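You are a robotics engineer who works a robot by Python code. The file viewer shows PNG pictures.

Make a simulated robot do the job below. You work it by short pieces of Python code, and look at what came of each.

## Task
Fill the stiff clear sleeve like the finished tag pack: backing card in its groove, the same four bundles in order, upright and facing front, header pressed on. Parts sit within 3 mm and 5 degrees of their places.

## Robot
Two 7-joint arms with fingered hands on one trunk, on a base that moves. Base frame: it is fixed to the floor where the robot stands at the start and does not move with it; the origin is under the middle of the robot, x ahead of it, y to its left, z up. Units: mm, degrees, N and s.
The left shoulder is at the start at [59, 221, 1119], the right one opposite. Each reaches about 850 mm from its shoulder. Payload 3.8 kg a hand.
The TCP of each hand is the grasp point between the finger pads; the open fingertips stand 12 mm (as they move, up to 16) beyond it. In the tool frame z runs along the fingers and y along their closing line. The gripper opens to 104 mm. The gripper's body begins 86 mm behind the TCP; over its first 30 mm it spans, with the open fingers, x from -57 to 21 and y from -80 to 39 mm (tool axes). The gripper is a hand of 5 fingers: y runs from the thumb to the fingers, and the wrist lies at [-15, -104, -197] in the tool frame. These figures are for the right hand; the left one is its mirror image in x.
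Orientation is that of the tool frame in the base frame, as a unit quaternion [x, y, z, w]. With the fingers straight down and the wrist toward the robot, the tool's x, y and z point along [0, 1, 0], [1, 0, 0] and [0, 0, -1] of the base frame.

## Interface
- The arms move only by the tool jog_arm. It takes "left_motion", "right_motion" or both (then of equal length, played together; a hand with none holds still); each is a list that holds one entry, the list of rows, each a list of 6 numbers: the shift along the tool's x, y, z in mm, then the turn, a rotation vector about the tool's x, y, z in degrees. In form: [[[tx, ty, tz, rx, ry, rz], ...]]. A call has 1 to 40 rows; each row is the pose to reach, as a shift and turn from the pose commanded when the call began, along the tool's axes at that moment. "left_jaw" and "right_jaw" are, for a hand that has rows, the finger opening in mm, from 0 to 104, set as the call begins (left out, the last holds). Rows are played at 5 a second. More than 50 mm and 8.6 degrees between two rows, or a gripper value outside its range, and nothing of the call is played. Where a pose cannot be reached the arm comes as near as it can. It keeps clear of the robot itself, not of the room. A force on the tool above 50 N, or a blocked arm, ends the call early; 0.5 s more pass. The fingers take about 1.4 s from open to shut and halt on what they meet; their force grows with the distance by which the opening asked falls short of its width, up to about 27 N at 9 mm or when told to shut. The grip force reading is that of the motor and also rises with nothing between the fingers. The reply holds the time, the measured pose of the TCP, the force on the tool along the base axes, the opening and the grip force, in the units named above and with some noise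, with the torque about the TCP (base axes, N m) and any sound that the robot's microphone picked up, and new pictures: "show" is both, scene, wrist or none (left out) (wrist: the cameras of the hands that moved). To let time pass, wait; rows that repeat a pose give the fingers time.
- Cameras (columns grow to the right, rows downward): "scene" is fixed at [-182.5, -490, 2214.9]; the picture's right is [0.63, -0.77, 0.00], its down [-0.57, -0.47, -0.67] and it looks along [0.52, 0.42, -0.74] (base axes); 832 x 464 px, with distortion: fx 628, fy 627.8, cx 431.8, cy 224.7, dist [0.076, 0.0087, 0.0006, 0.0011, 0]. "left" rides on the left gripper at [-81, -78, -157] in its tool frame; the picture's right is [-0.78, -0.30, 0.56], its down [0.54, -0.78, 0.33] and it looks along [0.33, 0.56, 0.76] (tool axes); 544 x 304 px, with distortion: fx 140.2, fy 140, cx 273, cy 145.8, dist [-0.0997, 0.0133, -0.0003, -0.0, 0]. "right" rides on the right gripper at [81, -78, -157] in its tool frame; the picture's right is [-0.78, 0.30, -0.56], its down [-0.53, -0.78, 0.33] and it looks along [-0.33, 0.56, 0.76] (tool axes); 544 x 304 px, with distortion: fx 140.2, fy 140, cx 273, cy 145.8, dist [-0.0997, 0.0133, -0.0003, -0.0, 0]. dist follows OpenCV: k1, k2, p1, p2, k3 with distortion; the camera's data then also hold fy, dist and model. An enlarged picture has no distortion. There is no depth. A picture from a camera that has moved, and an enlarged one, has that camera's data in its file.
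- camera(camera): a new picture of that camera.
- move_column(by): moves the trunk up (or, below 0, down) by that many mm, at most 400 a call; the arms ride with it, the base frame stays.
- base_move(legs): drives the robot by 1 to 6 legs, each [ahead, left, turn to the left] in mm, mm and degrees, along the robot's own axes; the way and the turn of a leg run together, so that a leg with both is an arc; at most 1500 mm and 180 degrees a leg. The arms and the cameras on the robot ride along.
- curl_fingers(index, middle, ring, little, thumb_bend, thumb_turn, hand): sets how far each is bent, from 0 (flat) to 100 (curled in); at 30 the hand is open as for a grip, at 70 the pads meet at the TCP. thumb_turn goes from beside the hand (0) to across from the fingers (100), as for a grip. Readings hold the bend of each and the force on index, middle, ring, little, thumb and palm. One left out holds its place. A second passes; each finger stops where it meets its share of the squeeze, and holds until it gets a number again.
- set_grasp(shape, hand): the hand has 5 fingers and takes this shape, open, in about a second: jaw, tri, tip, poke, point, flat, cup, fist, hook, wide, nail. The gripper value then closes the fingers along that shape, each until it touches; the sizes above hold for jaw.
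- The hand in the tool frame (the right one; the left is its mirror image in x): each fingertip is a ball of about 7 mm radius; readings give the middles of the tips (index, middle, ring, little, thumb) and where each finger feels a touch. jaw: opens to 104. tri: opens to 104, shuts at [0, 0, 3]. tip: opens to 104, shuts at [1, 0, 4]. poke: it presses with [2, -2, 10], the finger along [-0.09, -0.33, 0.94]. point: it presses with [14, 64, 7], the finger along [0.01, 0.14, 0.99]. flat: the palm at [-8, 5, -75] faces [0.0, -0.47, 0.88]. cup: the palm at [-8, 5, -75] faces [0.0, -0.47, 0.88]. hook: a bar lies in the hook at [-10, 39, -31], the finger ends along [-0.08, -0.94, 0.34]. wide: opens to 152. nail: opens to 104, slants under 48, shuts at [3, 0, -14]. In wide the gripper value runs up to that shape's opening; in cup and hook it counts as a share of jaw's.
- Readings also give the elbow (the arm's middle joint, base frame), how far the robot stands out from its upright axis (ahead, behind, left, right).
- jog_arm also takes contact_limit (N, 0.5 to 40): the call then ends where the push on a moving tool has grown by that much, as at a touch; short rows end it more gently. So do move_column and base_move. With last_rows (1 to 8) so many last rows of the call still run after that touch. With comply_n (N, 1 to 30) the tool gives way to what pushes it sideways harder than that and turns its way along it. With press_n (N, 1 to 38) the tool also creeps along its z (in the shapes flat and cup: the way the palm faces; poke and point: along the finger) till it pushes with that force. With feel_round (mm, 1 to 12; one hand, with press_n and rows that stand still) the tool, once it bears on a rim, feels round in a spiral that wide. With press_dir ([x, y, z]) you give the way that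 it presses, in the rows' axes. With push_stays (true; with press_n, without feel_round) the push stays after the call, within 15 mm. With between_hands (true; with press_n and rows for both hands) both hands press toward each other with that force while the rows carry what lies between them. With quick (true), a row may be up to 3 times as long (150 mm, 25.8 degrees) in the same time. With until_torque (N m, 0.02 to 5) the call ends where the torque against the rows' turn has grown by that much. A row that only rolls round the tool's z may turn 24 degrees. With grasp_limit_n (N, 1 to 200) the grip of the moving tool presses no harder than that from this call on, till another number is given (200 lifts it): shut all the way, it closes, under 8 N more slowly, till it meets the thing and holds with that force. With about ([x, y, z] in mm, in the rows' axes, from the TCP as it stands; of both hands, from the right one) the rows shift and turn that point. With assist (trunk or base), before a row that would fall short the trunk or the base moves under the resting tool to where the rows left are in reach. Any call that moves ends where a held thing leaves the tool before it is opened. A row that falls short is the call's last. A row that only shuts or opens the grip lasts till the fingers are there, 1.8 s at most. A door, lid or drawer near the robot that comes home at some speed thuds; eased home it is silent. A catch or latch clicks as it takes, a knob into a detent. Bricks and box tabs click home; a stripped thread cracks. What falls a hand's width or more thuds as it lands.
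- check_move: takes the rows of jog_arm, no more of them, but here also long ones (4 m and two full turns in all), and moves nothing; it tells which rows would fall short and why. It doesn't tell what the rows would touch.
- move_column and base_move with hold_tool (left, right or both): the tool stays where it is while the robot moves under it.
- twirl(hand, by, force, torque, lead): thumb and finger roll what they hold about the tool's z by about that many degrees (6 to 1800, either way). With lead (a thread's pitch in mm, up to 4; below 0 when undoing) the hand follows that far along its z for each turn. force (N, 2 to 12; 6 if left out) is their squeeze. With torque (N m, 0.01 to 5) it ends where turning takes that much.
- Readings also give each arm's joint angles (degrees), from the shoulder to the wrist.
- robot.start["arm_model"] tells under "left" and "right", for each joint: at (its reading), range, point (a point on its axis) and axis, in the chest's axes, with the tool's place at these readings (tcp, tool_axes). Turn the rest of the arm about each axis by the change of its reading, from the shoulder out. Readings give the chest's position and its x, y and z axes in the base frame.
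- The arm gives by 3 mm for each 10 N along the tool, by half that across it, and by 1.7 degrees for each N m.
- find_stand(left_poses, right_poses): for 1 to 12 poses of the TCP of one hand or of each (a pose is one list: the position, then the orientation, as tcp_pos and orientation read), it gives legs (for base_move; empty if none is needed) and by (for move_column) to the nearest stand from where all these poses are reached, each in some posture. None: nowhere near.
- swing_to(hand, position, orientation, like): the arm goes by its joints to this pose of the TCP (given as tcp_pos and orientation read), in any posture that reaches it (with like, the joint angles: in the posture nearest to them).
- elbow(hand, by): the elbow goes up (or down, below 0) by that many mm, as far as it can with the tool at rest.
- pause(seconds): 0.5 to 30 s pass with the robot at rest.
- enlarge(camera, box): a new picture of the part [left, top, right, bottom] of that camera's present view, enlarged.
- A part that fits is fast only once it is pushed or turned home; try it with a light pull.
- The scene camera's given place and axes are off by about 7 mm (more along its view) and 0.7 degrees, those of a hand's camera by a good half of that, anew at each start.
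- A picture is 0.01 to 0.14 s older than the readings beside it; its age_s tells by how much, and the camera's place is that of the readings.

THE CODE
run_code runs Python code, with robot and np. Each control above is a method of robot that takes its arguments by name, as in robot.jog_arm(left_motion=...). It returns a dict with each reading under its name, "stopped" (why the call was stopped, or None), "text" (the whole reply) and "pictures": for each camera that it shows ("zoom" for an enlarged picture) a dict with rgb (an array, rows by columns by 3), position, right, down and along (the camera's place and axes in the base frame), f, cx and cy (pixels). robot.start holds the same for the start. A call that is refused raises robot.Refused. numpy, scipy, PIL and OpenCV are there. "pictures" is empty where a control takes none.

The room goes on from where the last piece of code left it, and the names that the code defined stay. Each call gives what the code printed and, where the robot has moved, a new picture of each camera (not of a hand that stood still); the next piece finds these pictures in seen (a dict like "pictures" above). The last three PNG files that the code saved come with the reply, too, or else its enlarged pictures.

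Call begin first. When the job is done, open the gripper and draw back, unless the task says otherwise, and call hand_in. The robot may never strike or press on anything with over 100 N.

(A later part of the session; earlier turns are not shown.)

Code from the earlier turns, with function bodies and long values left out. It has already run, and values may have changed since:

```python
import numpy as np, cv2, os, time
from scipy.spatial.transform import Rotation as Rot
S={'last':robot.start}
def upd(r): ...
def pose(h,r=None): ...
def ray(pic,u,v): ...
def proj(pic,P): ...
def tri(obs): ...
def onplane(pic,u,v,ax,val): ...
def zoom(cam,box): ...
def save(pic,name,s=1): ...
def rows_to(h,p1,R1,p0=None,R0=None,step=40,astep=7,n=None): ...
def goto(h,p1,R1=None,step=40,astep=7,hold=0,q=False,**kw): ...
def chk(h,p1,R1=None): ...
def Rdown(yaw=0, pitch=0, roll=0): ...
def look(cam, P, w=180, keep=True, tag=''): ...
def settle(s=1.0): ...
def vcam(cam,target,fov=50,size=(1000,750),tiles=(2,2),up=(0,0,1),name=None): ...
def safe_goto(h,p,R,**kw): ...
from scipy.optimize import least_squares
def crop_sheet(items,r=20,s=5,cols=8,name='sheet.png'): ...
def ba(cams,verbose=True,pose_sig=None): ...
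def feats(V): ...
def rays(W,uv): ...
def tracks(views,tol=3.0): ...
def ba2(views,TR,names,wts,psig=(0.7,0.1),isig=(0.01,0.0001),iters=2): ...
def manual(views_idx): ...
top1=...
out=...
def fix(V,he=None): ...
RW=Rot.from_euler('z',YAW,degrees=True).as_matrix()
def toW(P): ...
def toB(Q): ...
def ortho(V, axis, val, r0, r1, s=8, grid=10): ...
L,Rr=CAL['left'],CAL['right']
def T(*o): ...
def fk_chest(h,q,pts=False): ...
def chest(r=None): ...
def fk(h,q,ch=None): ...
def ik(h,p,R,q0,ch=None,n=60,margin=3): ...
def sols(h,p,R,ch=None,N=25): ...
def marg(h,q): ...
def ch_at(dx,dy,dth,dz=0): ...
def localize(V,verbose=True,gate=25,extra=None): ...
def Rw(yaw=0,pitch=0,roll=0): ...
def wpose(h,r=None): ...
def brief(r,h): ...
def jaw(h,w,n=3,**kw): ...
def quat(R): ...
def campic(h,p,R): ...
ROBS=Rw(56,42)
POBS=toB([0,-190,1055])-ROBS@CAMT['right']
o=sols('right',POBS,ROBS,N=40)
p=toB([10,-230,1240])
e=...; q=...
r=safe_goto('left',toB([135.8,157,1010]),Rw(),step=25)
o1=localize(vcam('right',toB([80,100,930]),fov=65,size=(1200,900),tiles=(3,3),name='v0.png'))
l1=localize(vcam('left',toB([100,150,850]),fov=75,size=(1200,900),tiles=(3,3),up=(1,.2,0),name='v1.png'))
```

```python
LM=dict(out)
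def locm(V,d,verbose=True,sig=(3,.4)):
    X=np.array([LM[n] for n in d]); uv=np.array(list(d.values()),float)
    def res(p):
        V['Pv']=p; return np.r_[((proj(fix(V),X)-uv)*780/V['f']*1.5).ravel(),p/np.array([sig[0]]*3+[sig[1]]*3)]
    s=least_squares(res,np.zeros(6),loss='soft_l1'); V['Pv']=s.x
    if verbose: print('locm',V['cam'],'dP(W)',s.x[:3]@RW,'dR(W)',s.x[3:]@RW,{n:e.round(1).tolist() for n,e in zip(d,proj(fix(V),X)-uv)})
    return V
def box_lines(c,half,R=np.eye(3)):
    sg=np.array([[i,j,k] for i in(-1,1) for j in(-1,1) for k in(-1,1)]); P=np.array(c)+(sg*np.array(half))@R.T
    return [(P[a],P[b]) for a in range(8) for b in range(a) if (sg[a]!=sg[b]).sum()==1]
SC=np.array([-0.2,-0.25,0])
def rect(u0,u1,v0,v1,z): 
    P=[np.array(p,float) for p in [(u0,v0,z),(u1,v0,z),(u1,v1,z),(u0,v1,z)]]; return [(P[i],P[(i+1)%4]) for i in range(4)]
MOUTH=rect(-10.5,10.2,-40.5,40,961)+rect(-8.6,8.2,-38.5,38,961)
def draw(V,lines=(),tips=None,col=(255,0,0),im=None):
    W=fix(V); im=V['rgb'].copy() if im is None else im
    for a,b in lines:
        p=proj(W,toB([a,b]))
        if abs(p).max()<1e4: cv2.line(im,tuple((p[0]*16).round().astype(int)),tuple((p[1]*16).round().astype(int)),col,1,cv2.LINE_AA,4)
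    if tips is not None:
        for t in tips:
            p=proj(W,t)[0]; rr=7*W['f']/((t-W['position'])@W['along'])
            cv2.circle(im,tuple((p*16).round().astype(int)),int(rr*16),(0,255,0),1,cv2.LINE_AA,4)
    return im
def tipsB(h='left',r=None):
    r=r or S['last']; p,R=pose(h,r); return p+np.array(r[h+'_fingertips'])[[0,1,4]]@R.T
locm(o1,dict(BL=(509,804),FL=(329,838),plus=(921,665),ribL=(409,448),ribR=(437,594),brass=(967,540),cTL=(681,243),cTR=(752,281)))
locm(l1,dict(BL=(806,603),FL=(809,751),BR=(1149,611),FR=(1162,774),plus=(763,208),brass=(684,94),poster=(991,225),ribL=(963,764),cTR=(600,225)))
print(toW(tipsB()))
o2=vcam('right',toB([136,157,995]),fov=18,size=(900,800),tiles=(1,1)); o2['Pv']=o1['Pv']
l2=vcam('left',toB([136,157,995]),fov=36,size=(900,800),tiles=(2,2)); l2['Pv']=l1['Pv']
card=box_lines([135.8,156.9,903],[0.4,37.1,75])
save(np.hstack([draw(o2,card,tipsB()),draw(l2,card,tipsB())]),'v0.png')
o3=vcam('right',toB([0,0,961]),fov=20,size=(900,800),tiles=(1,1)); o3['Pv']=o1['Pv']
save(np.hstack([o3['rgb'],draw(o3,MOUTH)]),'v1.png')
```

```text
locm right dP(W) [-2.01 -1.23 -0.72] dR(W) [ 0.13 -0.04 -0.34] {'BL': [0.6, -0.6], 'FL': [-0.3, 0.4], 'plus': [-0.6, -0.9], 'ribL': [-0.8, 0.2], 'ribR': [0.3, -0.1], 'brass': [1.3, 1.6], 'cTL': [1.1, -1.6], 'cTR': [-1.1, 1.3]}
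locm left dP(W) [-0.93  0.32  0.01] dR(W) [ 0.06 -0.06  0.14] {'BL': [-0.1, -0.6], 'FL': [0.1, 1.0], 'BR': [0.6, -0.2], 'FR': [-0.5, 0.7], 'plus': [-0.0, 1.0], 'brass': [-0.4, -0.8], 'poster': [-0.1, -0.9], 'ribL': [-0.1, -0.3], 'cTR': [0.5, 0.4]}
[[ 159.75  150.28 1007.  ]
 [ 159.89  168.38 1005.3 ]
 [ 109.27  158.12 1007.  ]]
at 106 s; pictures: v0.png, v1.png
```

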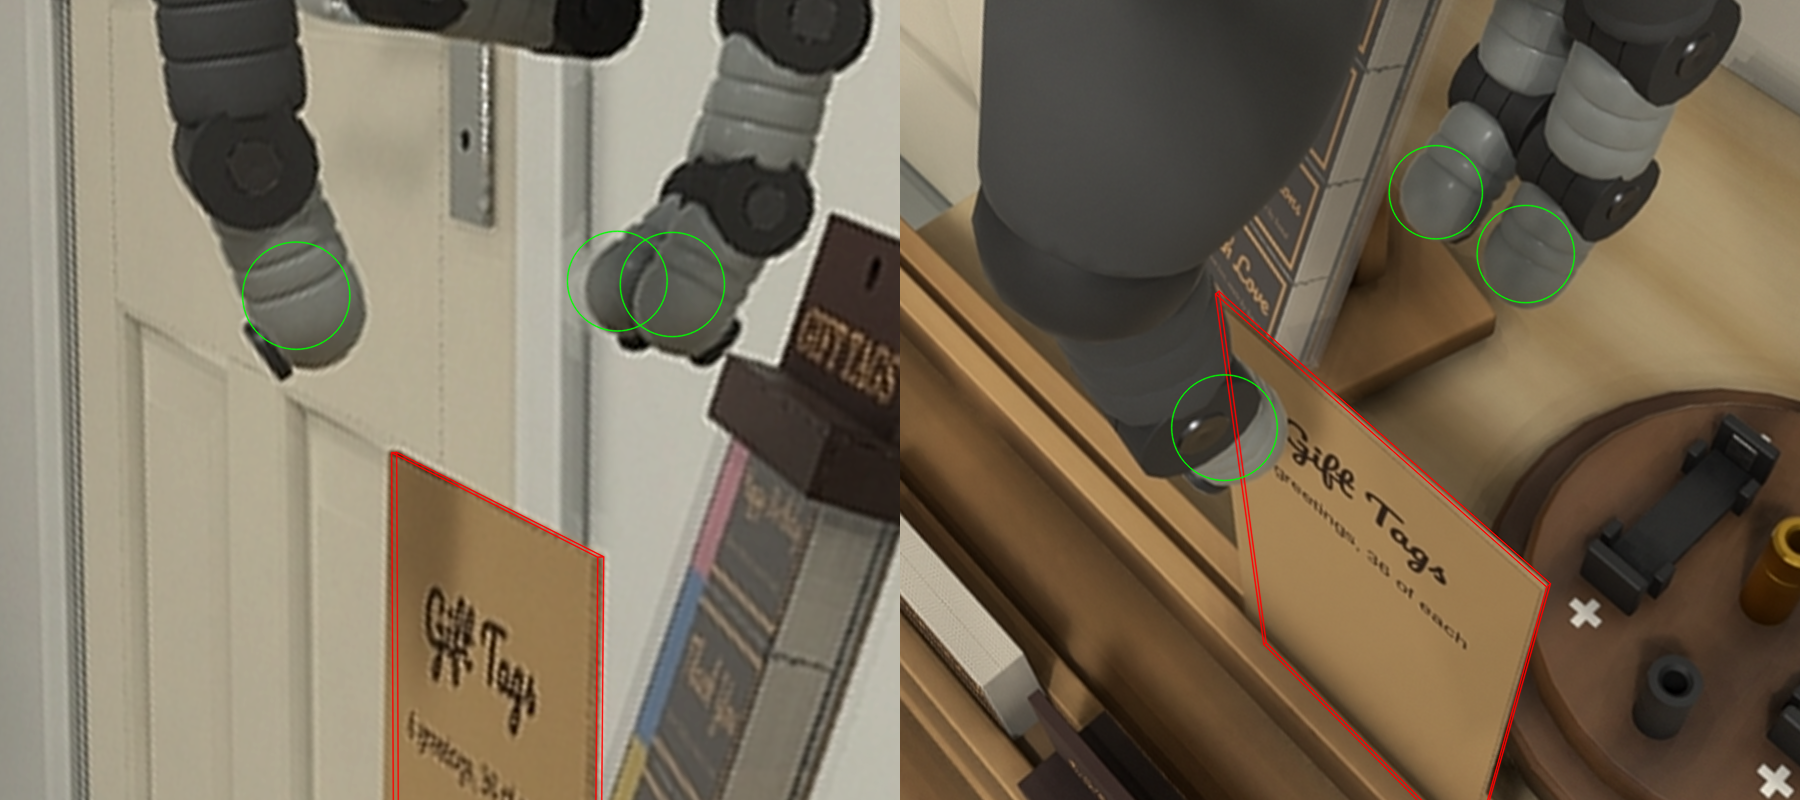

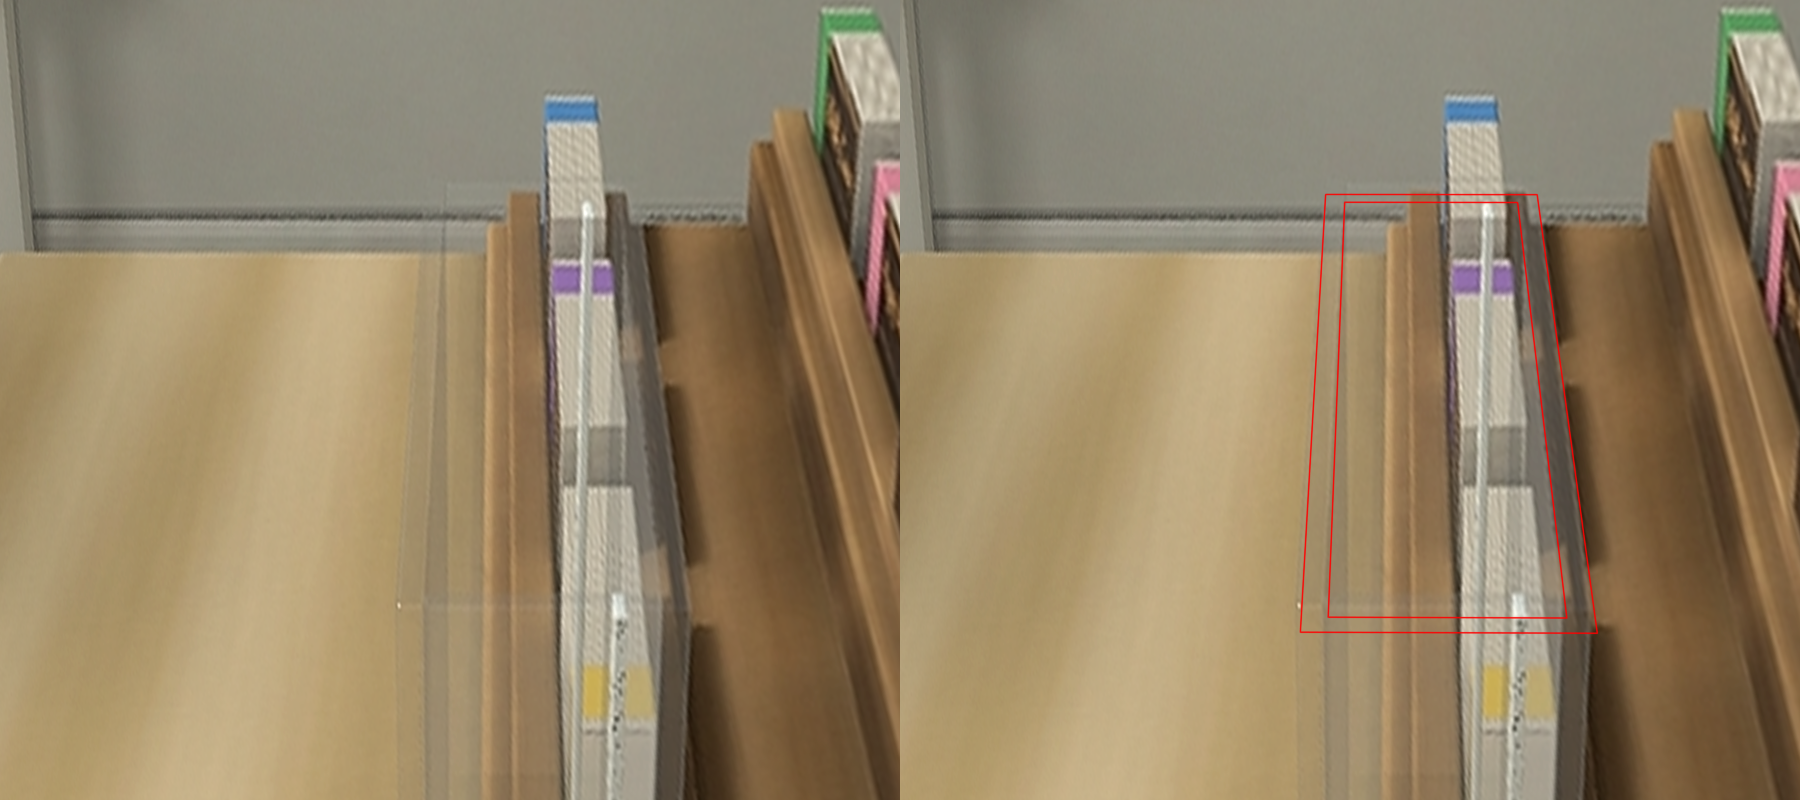

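```python
def enh(im,k=3,s=25):
    f=im.astype(np.float32); b=cv2.GaussianBlur(f,(0,0),s); return np.clip(128+(cv2.GaussianBlur(f,(0,0),1)-b)*k,0,255).astype(np.uint8)
ims=[]
for V in (top1,Rr[1],L[2],l1,o3):
    im=ortho(V,2,963,(-50,50),(-15,15),s=12,grid=100); im=enh(im,4)
    for u in (-10.4,-8.4,8.1,10.1): 
        y=int((15-u)*12); cv2.line(im,(590,y),(610,y),(255,0,0),1); cv2.line(im,(60,y),(90,y),(255,0,0),1); cv2.line(im,(1110,y),(1140,y),(255,0,0),1)
    for v in (39.6,37.6,-38.1,-40.1):
        x=int((50-v)*12); cv2.line(im,(x,170),(x,190),(255,0,0),1); cv2.line(im,(x,20),(x,45),(255,0,0),1)
    ims.append(im)
save(np.vstack(ims[:3]),'v0.png'); save(np.vstack(ims[3:]),'v1.png')
```

```text
at 106 s; pictures: v0.png, v1.png
```

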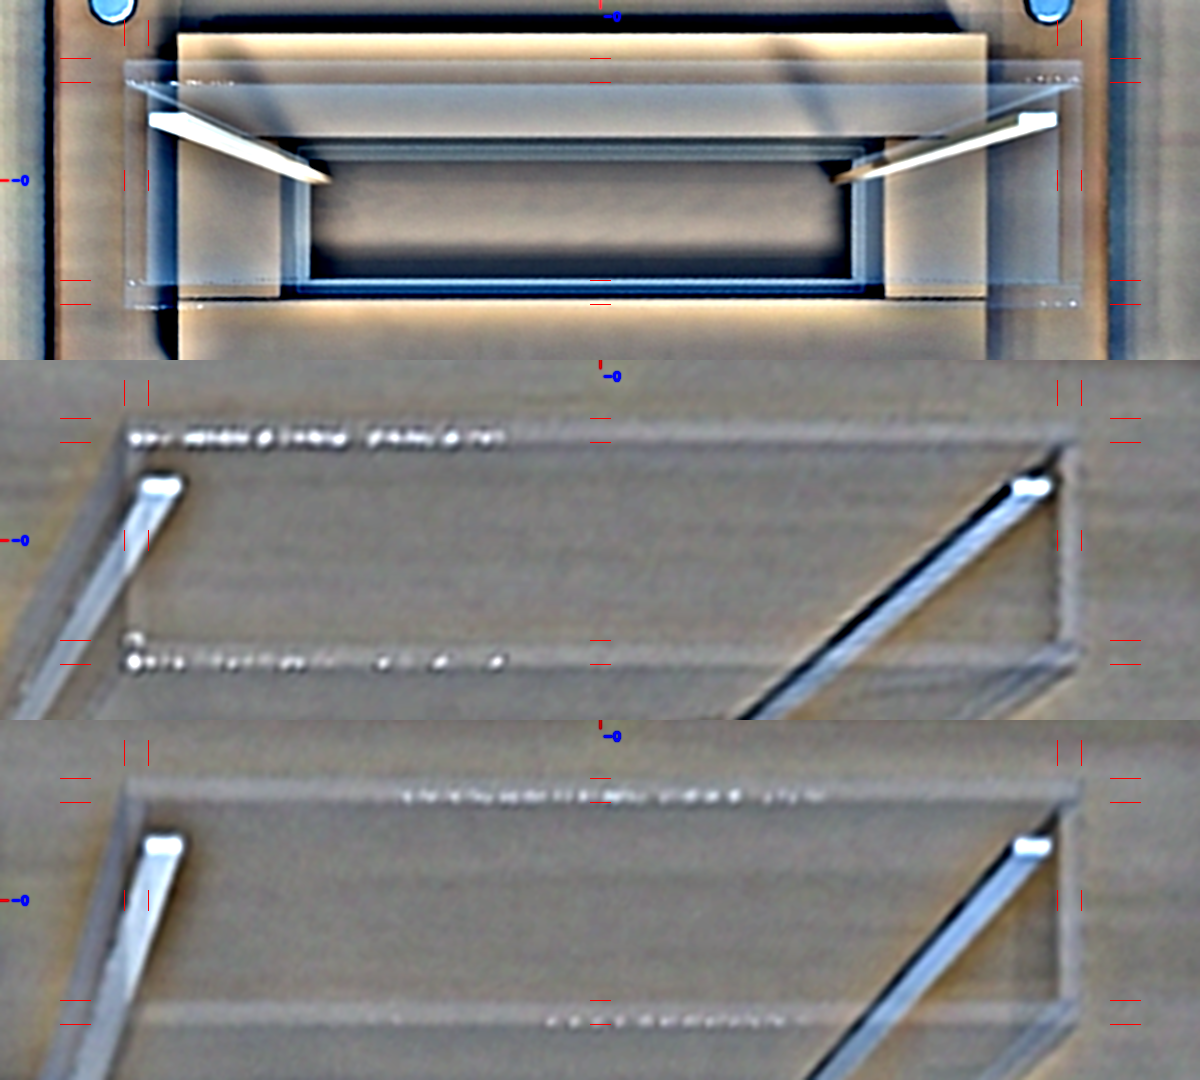

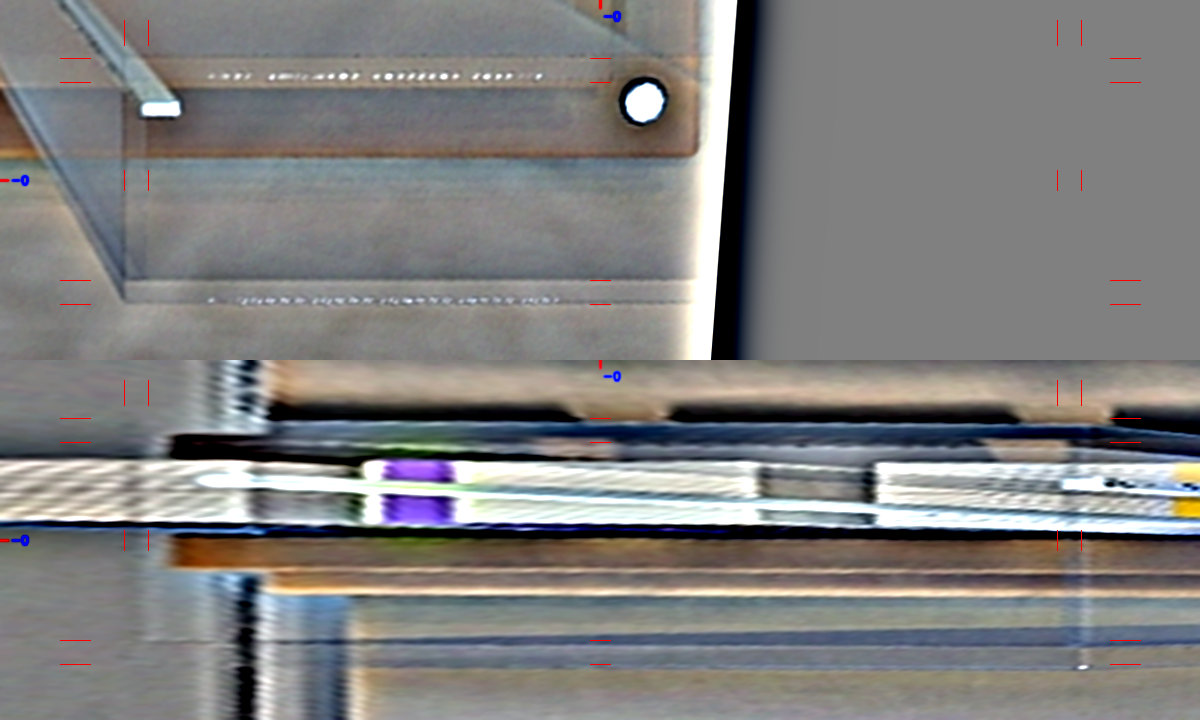

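```python
MOUTH=rect(-10.5,10.1,-40.2,39.6,963)+rect(-8.5,8.1,-38.2,37.6,963)
r=goto('left',toB([135.6,157,972]),Rw(),step=10,contact_limit=3,hold=1,left_jaw=24); r=settle(1); brief(r,'left')
o2=vcam('right',toB([136,157,975]),fov=18,size=(900,800),tiles=(1,1)); o2['Pv']=o1['Pv']
l2=vcam('left',toB([136,157,975]),fov=36,size=(900,800),tiles=(2,2)); l2['Pv']=l1['Pv']
save(np.hstack([draw(o2,[],tipsB()),draw(l2,[],tipsB())]),'v0.png'); print(toW(tipsB()))
```

```text
left W [136.53 157.28 971.8 ] ypr [ 0.26 -0.07  0.09] F [0.02 0.61 0.3 ] T [-0.05 -0.02 -0.02] w 22.8 ff [0.1, 0.0, 0.0, 0.1, 0.1, 0.0] stop None t 108.2 
left W [136.71 157.14 971.5 ] ypr [ 0.26 -0.07  0.09] F [-0.17 -0.01  0.09] T [ 0.01  0.01 -0.01] w 22.8 ff [0.0, 0.1, 0.0, 0.0, 0.0, 0.0] stop None t 109.2 
[[154.94 149.13 968.06]
 [156.06 166.23 967.49]
 [116.51 156.25 968.52]]
at 109 s; pictures: scene, left, v0.png
```

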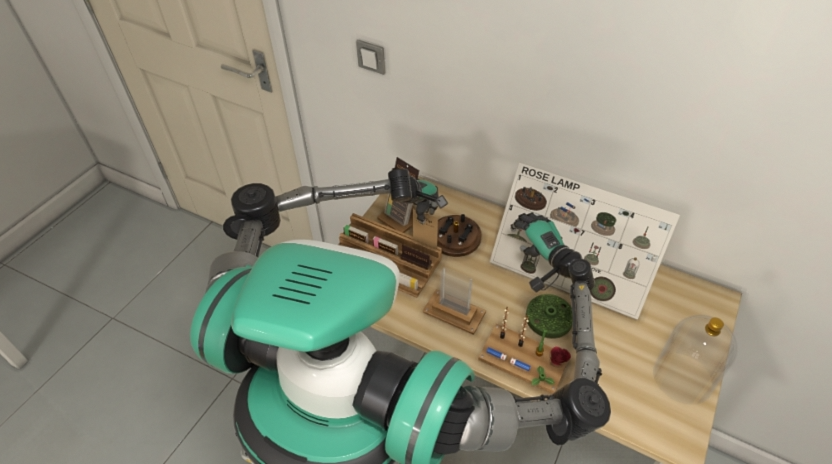

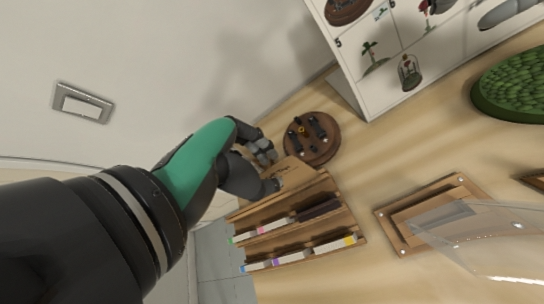

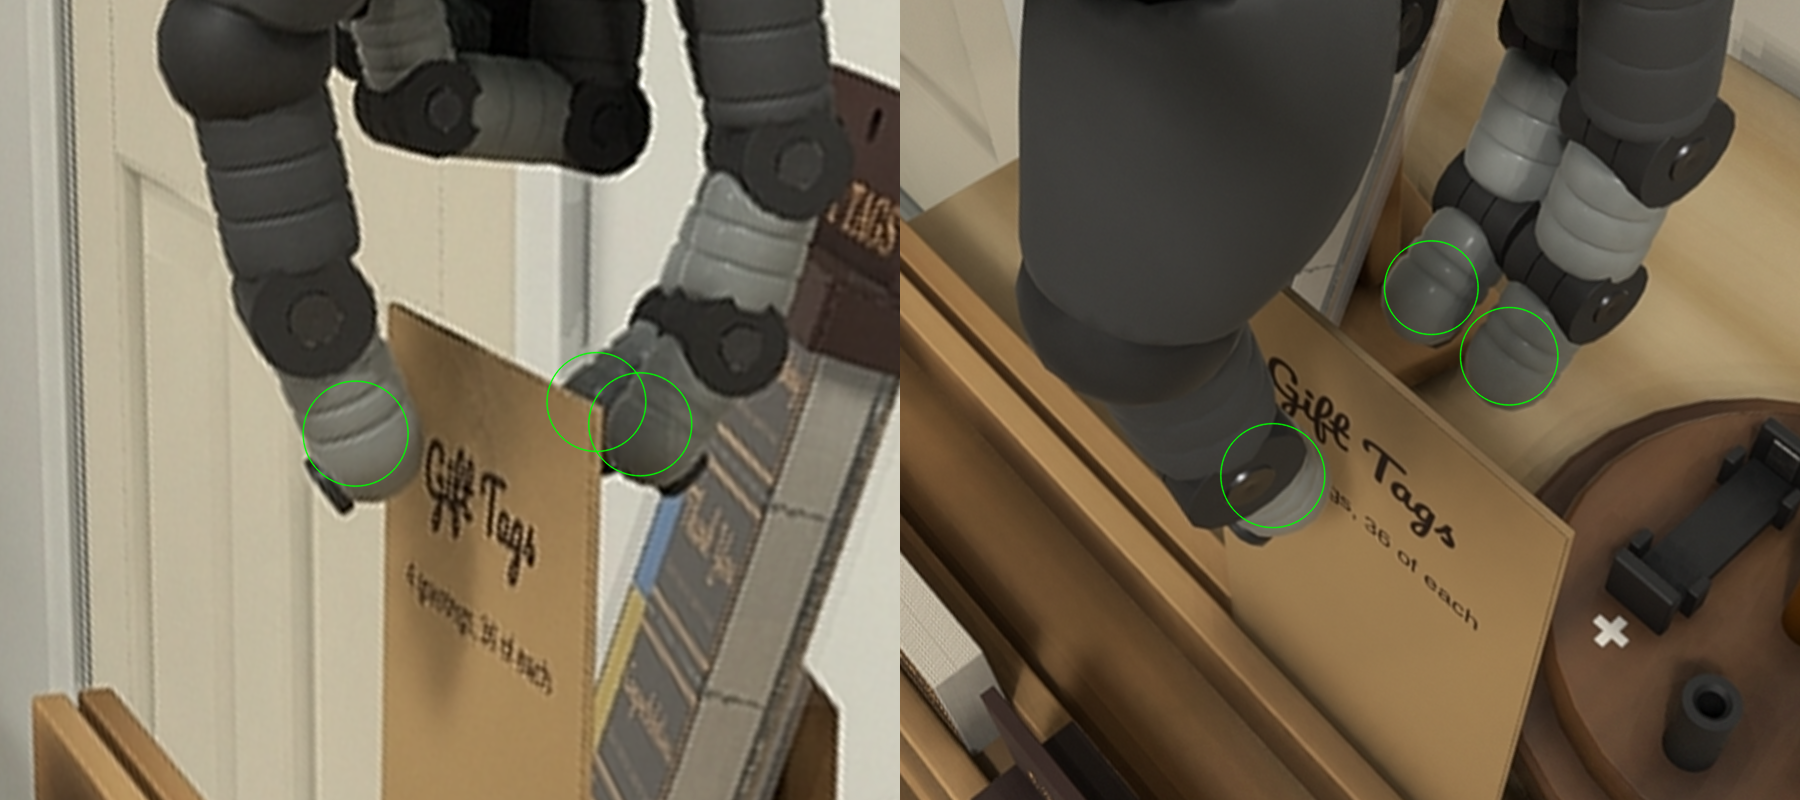

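```python
def nudge(h,d,rv=(0,0,0),n=1,hold=1,about=None,q=False,**kw):
    # shift d and turn rv (work frame axes) from the commanded pose
    p,R=pose(h); A=R.T@RW
    row=np.r_[A@np.array(d,float),A@np.array(rv,float)]
    rows=[[float(x) for x in row*(i+1)/n] for i in range(n)]; rows+=[rows[-1]]*hold
    if about is not None: kw['about']=[float(x) for x in A@np.array(about,float)]
    r=upd(robot.jog_arm(**{h+'_motion':[rows]},**kw))
    if not q: brief(r,h)
    return r
r=nudge('left',[-1.5,0,-1.5])
r=jaw('left',0,n=8,grasp_limit_n=10); brief(r,'left'); r=settle(1); brief(r,'left'); print(r['text'][:900])
o2=vcam('right',toB([136,157,975]),fov=18,size=(900,800),tiles=(1,1)); o2['Pv']=o1['Pv']
l2=vcam('left',toB([136,157,975]),fov=36,size=(900,800),tiles=(2,2)); l2['Pv']=l1['Pv']
save(np.hstack([draw(o2,[],tipsB()),draw(l2,[],tipsB())]),'v0.png'); print(toW(tipsB()))
```

```text
left W [135.12 157.36 970.4 ] ypr [0.26 0.02 0.16] F [-0.27  1.18 -0.7 ] T [ 0.01 -0.01  0.  ] w 22.8 ff [0.1, 0.0, 0.1, 0.0, 0.0, 0.0] stop None t 109.7 
left W [135.22 157.34 970.4 ] ypr [0.26 0.02 0.16] F [ 0.13 -0.02 -0.05] T [-0.02 -0.02  0.01] w 0.2 ff [3.7, 5.4, 0.1, 0.0, 9.1, 0.0] stop None t 112.3 
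left W [135.2  157.24 970.4 ] ypr [0.26 0.02 0.16] F [ 0.23  0.06 -0.03] T [-0.03  0.01 -0.01] w 0.2 ff [3.8, 5.4, 0.1, 0.0, 9.1, 0.0] stop None t 113.3 
time_s: 113.3
left_tcp_pos: [709.8, 228.4, 970.4]
left_orientation: [0.632, 0.775, 0.001, -0.001]
left_ft_force: [0.7, -0.9, 0.3]
left_mean force: [0.21, 0.1, -0.03]
left_torque: [-0.03, 0.0, -0.01]
left_gripper_width: 0.2
left_gripper_force: 10.2
left_shape: tri
left_bend: [70.0, 71.0, 100.0, 100.0, 70.0, 100.0]
left_finger forces: [3.8, 5.4, 0.1, 0.0, 9.1, 0.0]
left_fingertips: [[-7.9, 4.8, 4.2], [8.0, 3.4, 4.1], [24.9, -4.5, -65.4], [37.0, -6.4, -70.0], [0.2, -7.1, 3.0]]
left_touch: [[-8.3, 0.3, 4.2], [7.9, -0.7, 3.8], -, -, [0.0, -1.6, 2.2]]
left_joint angles: [89.8, 36.1, -87.0, 89.4, 54.3, -68.7, 59.5]
left_elbow: [339.4, 419.5, 1171.3]
right_tcp_pos: [784.0, -19.1, 992.1]
right_orientation: [0.183, 0.914, 0.354, 0.068]
right_ft_force: [-0.2, -0.4, 0.2]
right_mean force: [-0.05, -0.08, 0.24]
right_torque: [0.01, -0.02, -0.02]
right_gripper_width: 39.8
right_gripper_force: 0.1
right
[[140.04 149.37 966.18]
 [138.56 165.26 966.32]
 [128.1  157.41 967.4 ]]
at 113 s; pictures: scene, left, v0.png
```

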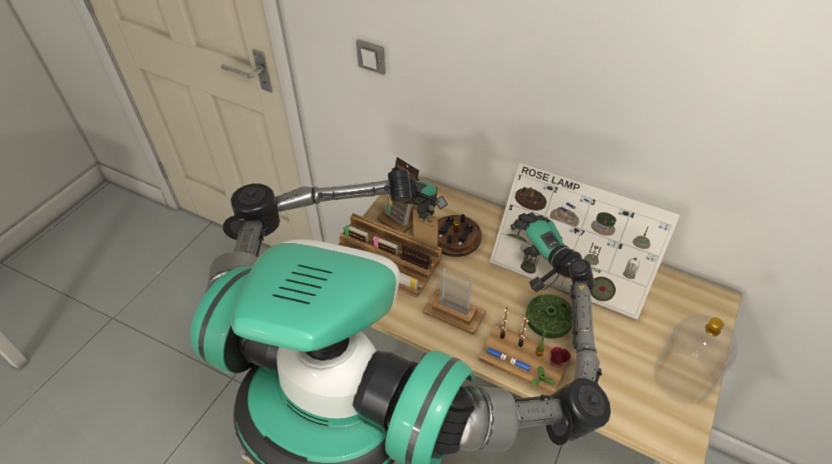

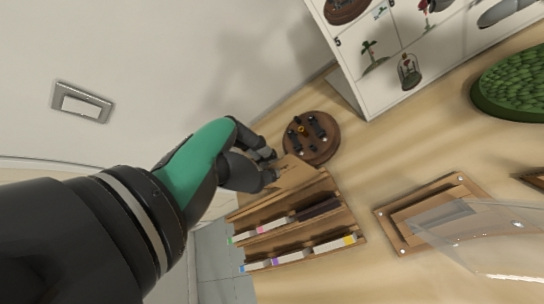

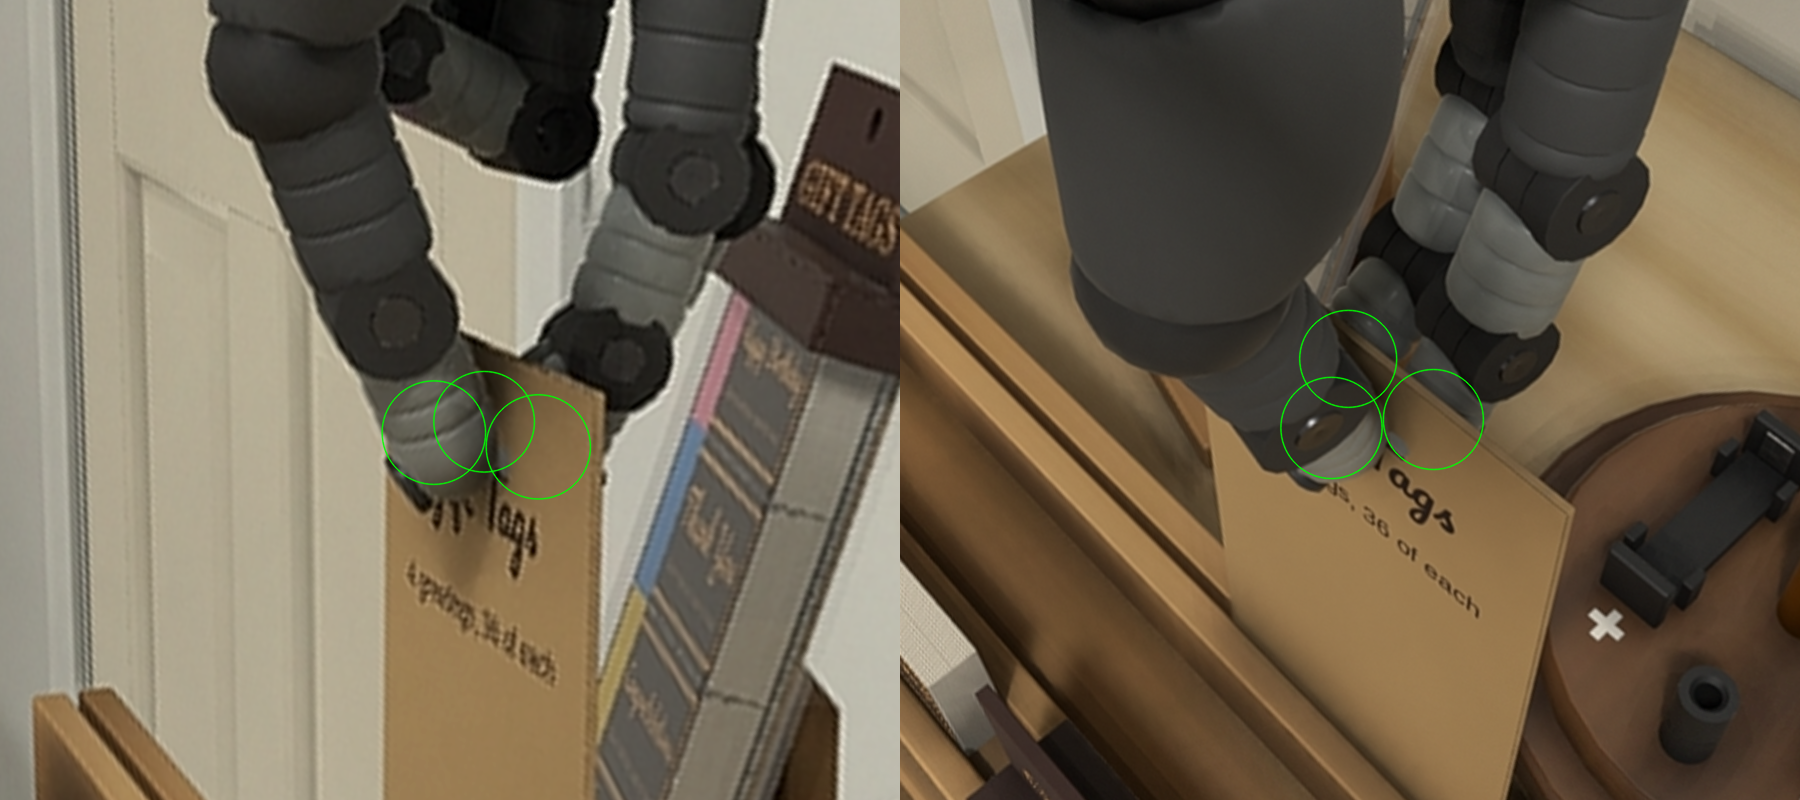

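```python
r=nudge('left',[0,0,50],n=7,contact_limit=4); r=settle(1); brief(r,'left'); print(r['left_fingertips'],r['left_touch'])
o2=vcam('right',toB([136,157,950]),fov=36,size=(900,900),tiles=(2,2)); o2['Pv']=o1['Pv']
l2=vcam('left',toB([136,157,950]),fov=50,size=(900,900),tiles=(2,2),up=(1,.2,0))
save(np.hstack([o2['rgb'],l2['rgb']]),'v0.png')
```

```text
left W [ 136.67  155.92 1021.4 ] ypr [ 0.26 -0.    0.  ] F [0.63 1.1  0.3 ] T [-0.02  0.01 -0.01] w 0.2 ff [4.2, 4.8, 0.0, 0.0, 9.0, 0.0] stop None t 115.8 
left W [ 136.59  156.04 1021.  ] ypr [0.26 0.02 0.16] F [ 0.09 -0.08  0.06] T [0.01 0.02 0.  ] w 0.2 ff [4.0, 5.0, 0.0, 0.0, 8.9, 0.0] stop None t 116.8 
[[-9.0, 5.4, 4.3], [8.9, 4.7, 4.1], [24.8, -3.6, -66.0], [37.1, -5.1, -70.5], [-1.1, -6.8, 3.1]] [[-9.0, 0.4, 4.2], [8.3, -1.3, 3.0], None, None, [0.1, -2.1, 3.2]]
at 117 s; pictures: scene, left, v0.png
```

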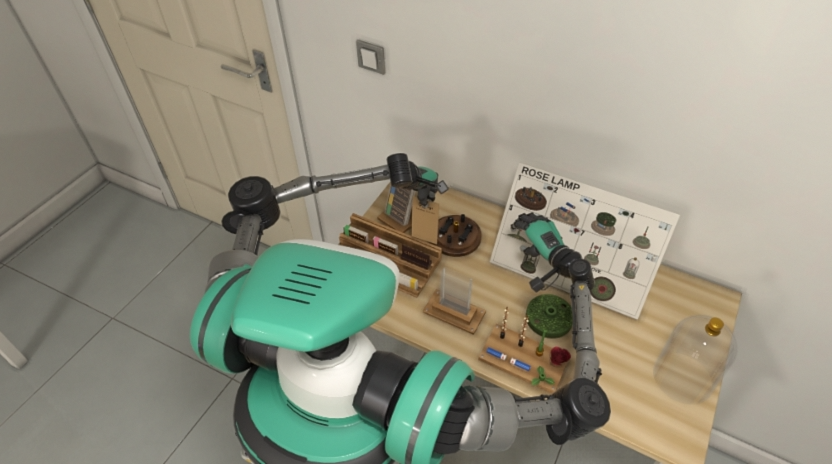

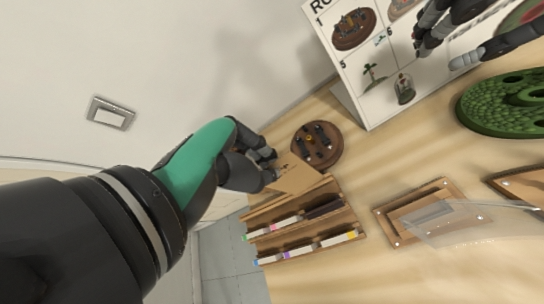

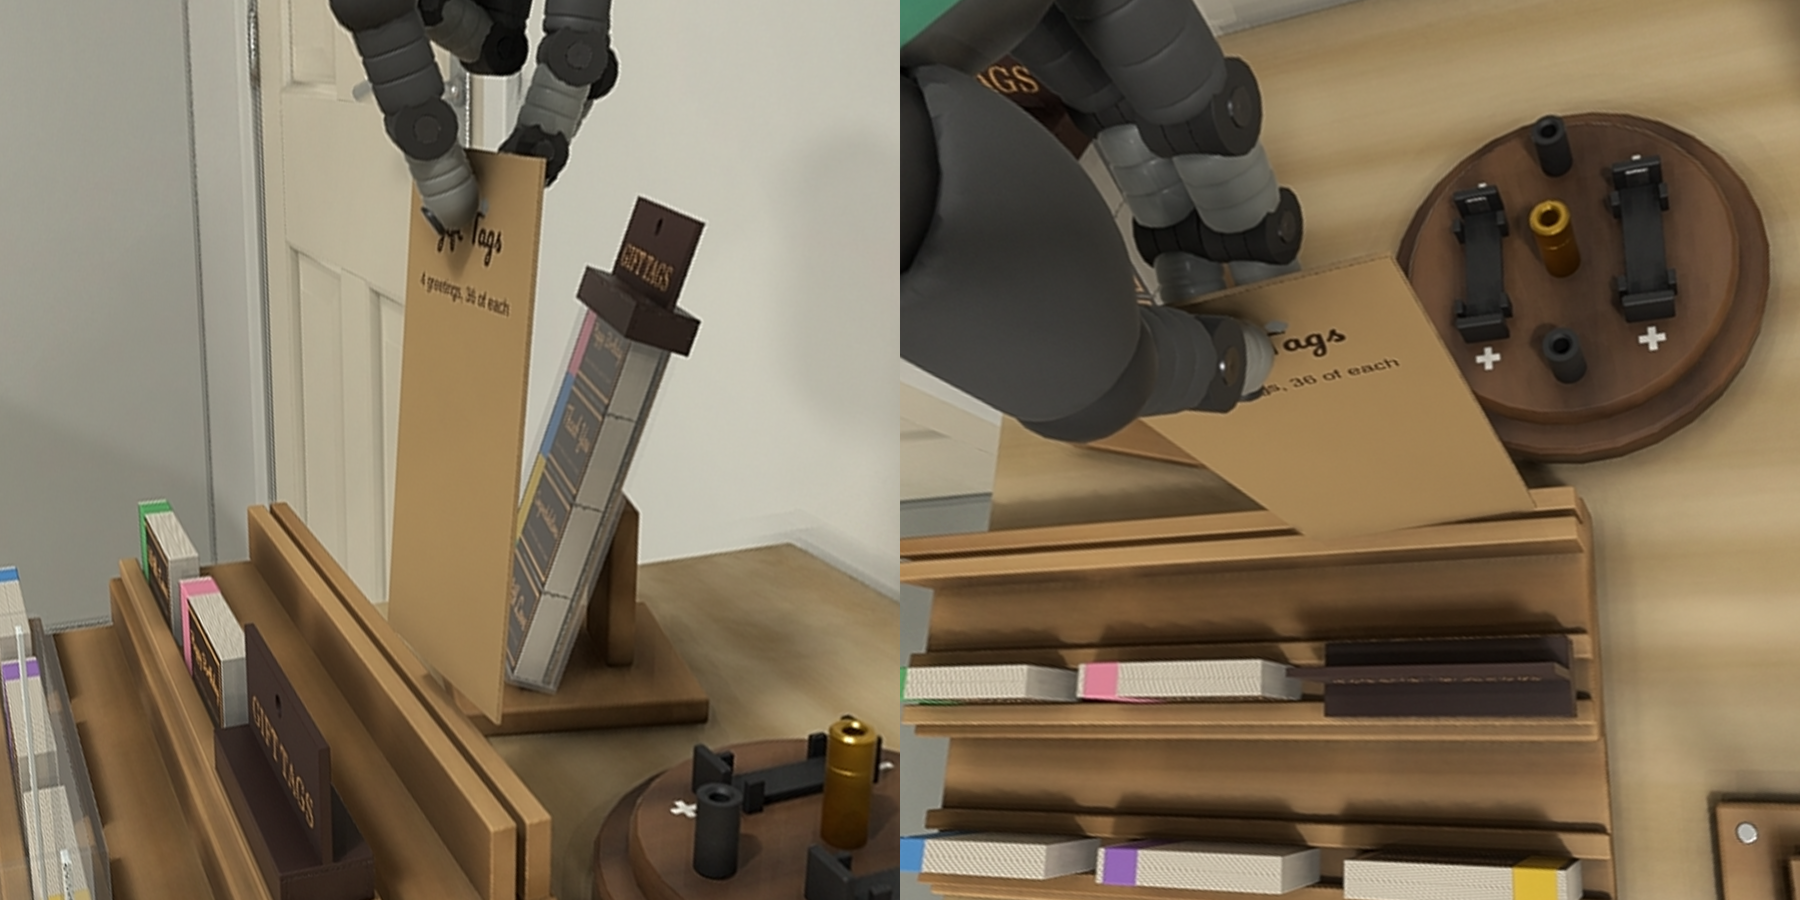

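```python
r=goto('left',toB([136,157,1130]),Rw(),step=20)
r=safe_goto('left',toB([10,0,1128]),Rw(-4),step=20); r=settle(1.5); brief(r,'left'); print(r['left_joint angles'])
def pair(zc=1030,fr=58,fl=50,uc=5):
    a=vcam('right',toB([uc,0,zc]),fov=fr,size=(800,1100),tiles=(2,3))
    b=vcam('left',toB([uc,0,zc]),fov=fl,size=(1000,1100),tiles=(2,2),up=(1,.2,0))
    return a,b
a,b=pair(1030,48,50); a['Pv']=o1['Pv']
save(a,'v0.png'); save(b,'v1.png')
```

```text
left W [ 134.45  158.61 1129.7 ] ypr [-0.15 -0.16  0.02] F [ 0.29 -0.57  0.1 ] T [0.01 0.02 0.  ] w 0.2 ff [4.0, 5.0, 0.0, 0.1, 9.0, 0.0] stop None t 118.3 
left W [  10.22    0.06 1127.6 ] ypr [-4.06  0.16 -0.01] F [-0.16 -0.27  0.  ] T [-0.01  0.01 -0.01] w 0.2 ff [4.4, 4.8, 0.1, 0.0, 9.1, 0.0] stop None t 121.0 
left W [  10.91   -0.59 1128.1 ] ypr [-4.06  0.24 -0.1 ] F [ 0.18 -0.01 -0.19] T [-0.01  0.    0.01] w 0.2 ff [4.1, 4.8, 0.1, 0.1, 9.0, 0.1] stop None t 122.5 
[107.1, 19.0, -80.1, 99.5, 67.0, -92.4, 74.3]
at 122 s; pictures: scene, left, v0.png, v1.png
```

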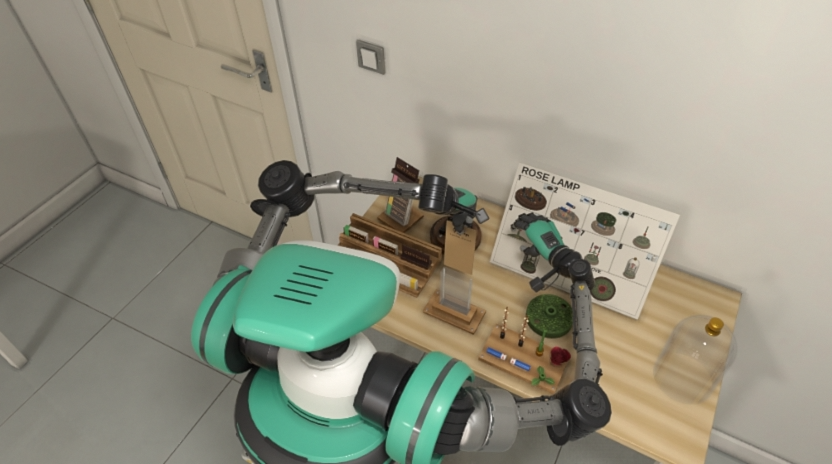

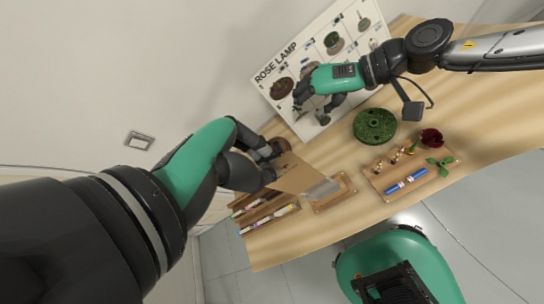

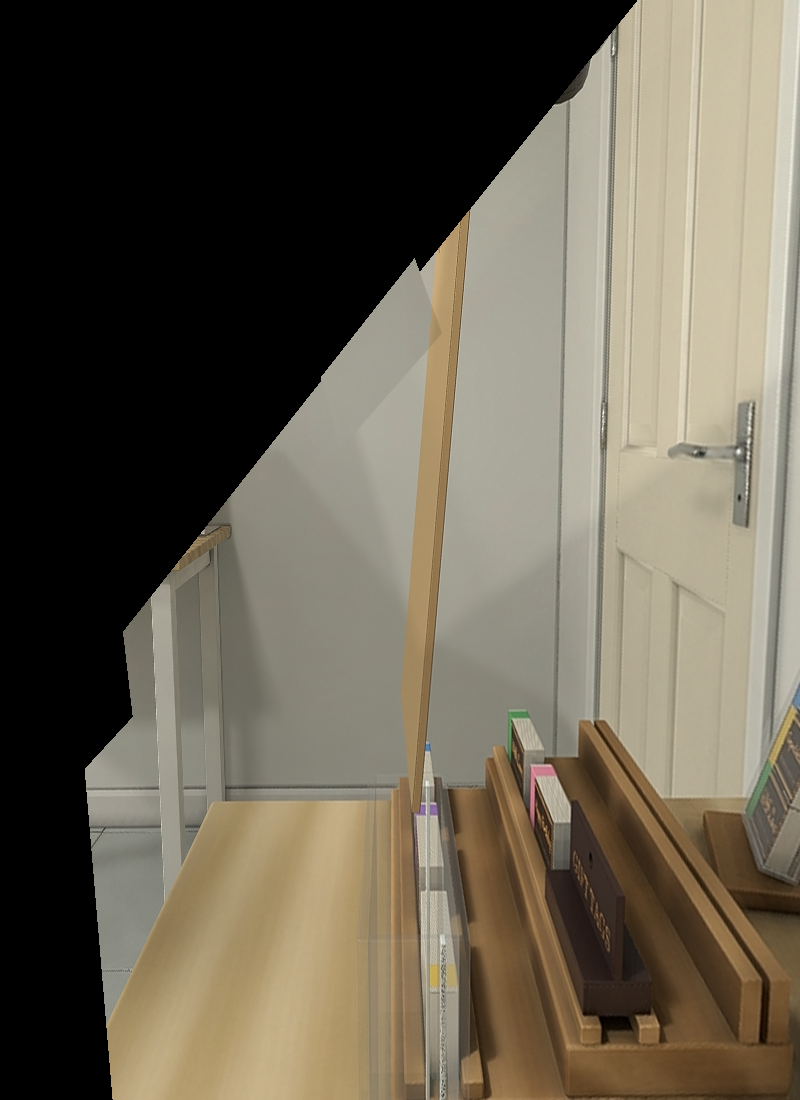

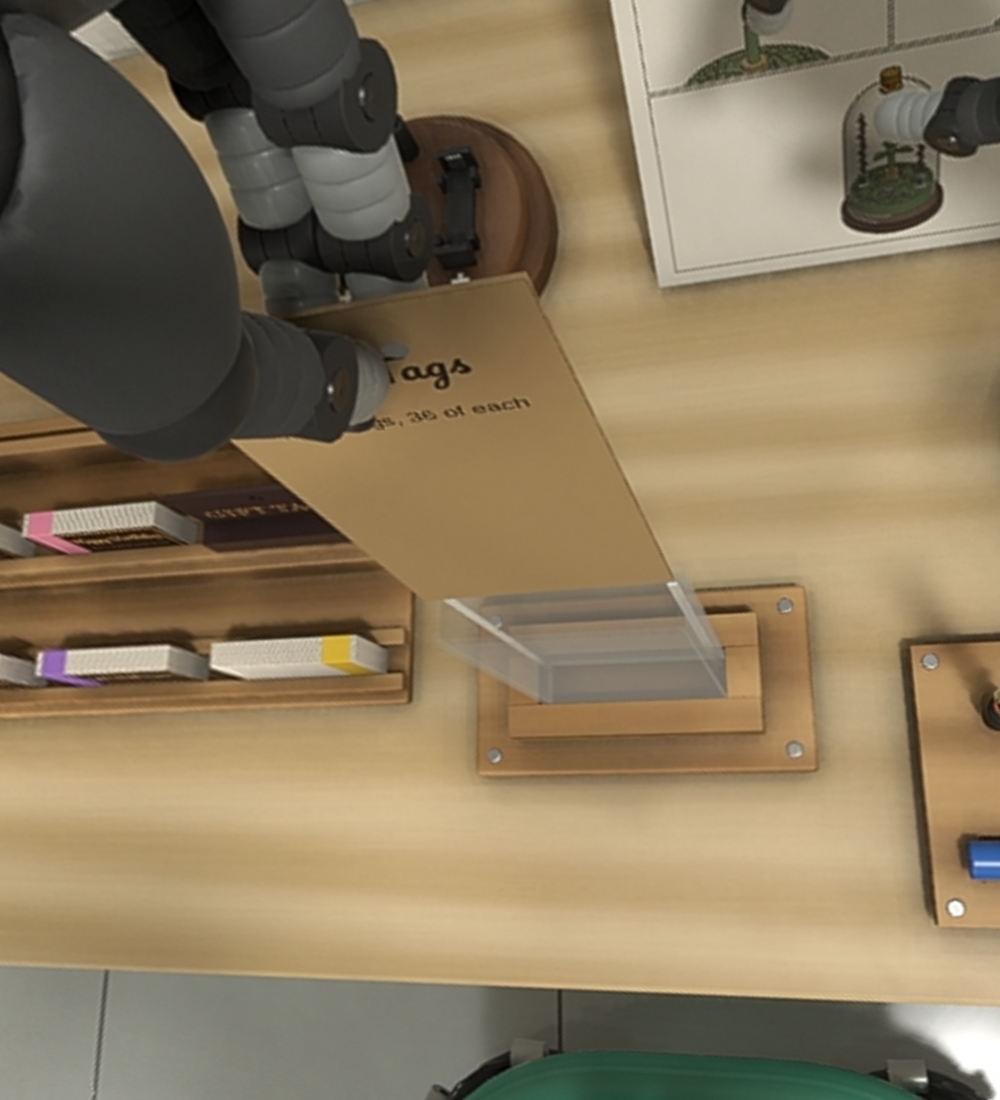

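```python
locm(b,dict(FL=(494,755),FR=(795,749),BR=(784,605),tBL=(930,661),tFL=(956,908),poster=(660,288)))
print(proj(fix(a),[LM['ribL'],LM['ribR']]),proj(fix(b),[LM['ribL'],LM['ribR']]))
def Rypr(e): return Rot.from_euler('ZYX',e,degrees=True).as_matrix()
def objP(x,loc): return toB(x[:3]+np.atleast_2d(loc)@Rypr(x[3:6]).T)
def fitobj(x0,dims,pts,lines,dsig=None,verbose=True):
    # object frame: origin bottom centre; local points in units of (half thickness, half width, height)
    dims=np.array(dims,float); dsig=np.array(dsig if dsig is not None else [1e-3]*3)
    def res(x):
        o=[]; sc=x[6:9]*[.5,.5,1]
        for V,l,uv in pts: o+=list(proj(fix(V),objP(x,np.array(l)*sc))[0]-uv)
        for V,l0,l1_,uvs in lines:
            p=proj(fix(V),objP(x,np.array([l0,l1_])*sc)); d=p[1]-p[0]; n=np.array([-d[1],d[0]])/np.linalg.norm(d)
            o+=list((np.array(uvs,float)-p[0])@n)
        return np.r_[o,(x[6:9]-dims)/dsig,(x[:6]-x0)/np.array([20,20,20,10,10,10])]
    s=least_squares(res,np.r_[x0,dims]); sd=np.sqrt(np.diag(np.linalg.inv(s.jac.T@s.jac)))
    if verbose: print('obj bottom',s.x[:3],'yaw,pitch(top ahead),roll(top right)',s.x[3:6],'dims',s.x[6:],'\n sd',sd,'\n res',s.fun[:-9].round(1))
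    return s.x
def objlines(x): 
    R=Rypr(x[3:6]); return box_lines(x[:3]+R@[0,0,x[8]/2],x[6:9]/2,R)
xc=fitobj(np.array([2,0,985,0,3,0.]),[1.2,74.3,150],
 [(b,(-1,-1,1),(528,277)),(b,(-1,-1,0),(673,582)),(b,(-1,1,0),(419,600)),(a,(-1,-1,0),(413,812)),(a,(1,-1,0),(420,812)),(a,(-1,1,0),(401,705))],
 [(b,(-1,1,0),(-1,1,1),[(232,441)]),(a,(-1,-1,0),(-1,-1,1),[(461,212)]),(a,(1,-1,0),(1,-1,1),[(469,212)]),(a,(-1,1,0),(-1,1,1),[(437,250)])],dsig=[1,0.5,3])
def pair2(zc=975,uc=3,fr=26,fl=22):
    a2=vcam('right',toB([uc,0,zc]),fov=fr,size=(800,900),tiles=(1,2)); a2['Pv']=o1['Pv']
    b2=vcam('left',toB([uc,0,zc]),fov=fl,size=(1000,900),tiles=(1,1),up=(1,.2,0))
    return a2,b2
a2,b2=pair2(); b2['Pv']=b['Pv']
save(np.hstack([draw(a2,objlines(xc)+MOUTH),draw(b2,objlines(xc)+MOUTH)]),'v0.png')
save(np.hstack([a2['rgb'],b2['rgb']]),'v1.png')
```

```text
locm left dP(W) [-0.79  0.34 -1.22] dR(W) [-0.04 -0.17 -0.07] {'FL': [0.2, 1.2], 'FR': [-1.1, 0.1], 'BR': [1.0, 0.5], 'tBL': [-0.3, -0.3], 'tFL': [-0.1, -0.4], 'poster': [0.4, -0.7]}
[[427.86 782.55]
 [443.6  937.06]] [[446.62 596.73]
 [672.06 582.61]]
obj bottom [ -0.41  -2.5  986.03] yaw,pitch(top ahead),roll(top right) [ 0.52  4.67 -0.92] dims [  1.27  75.12 148.98] 
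 sd [0.12 0.21 0.14 0.14 0.08 0.11 0.16 0.27 0.4 ] 
 res [-2.5  1.2 -0.4 -1.7  4.2  0.3 -0.9  2.8 -0.8  3.3  0.5 -9.7 -0.3 -0.8 -0.5  0. ]
at 122 s; pictures: v0.png, v1.png
```

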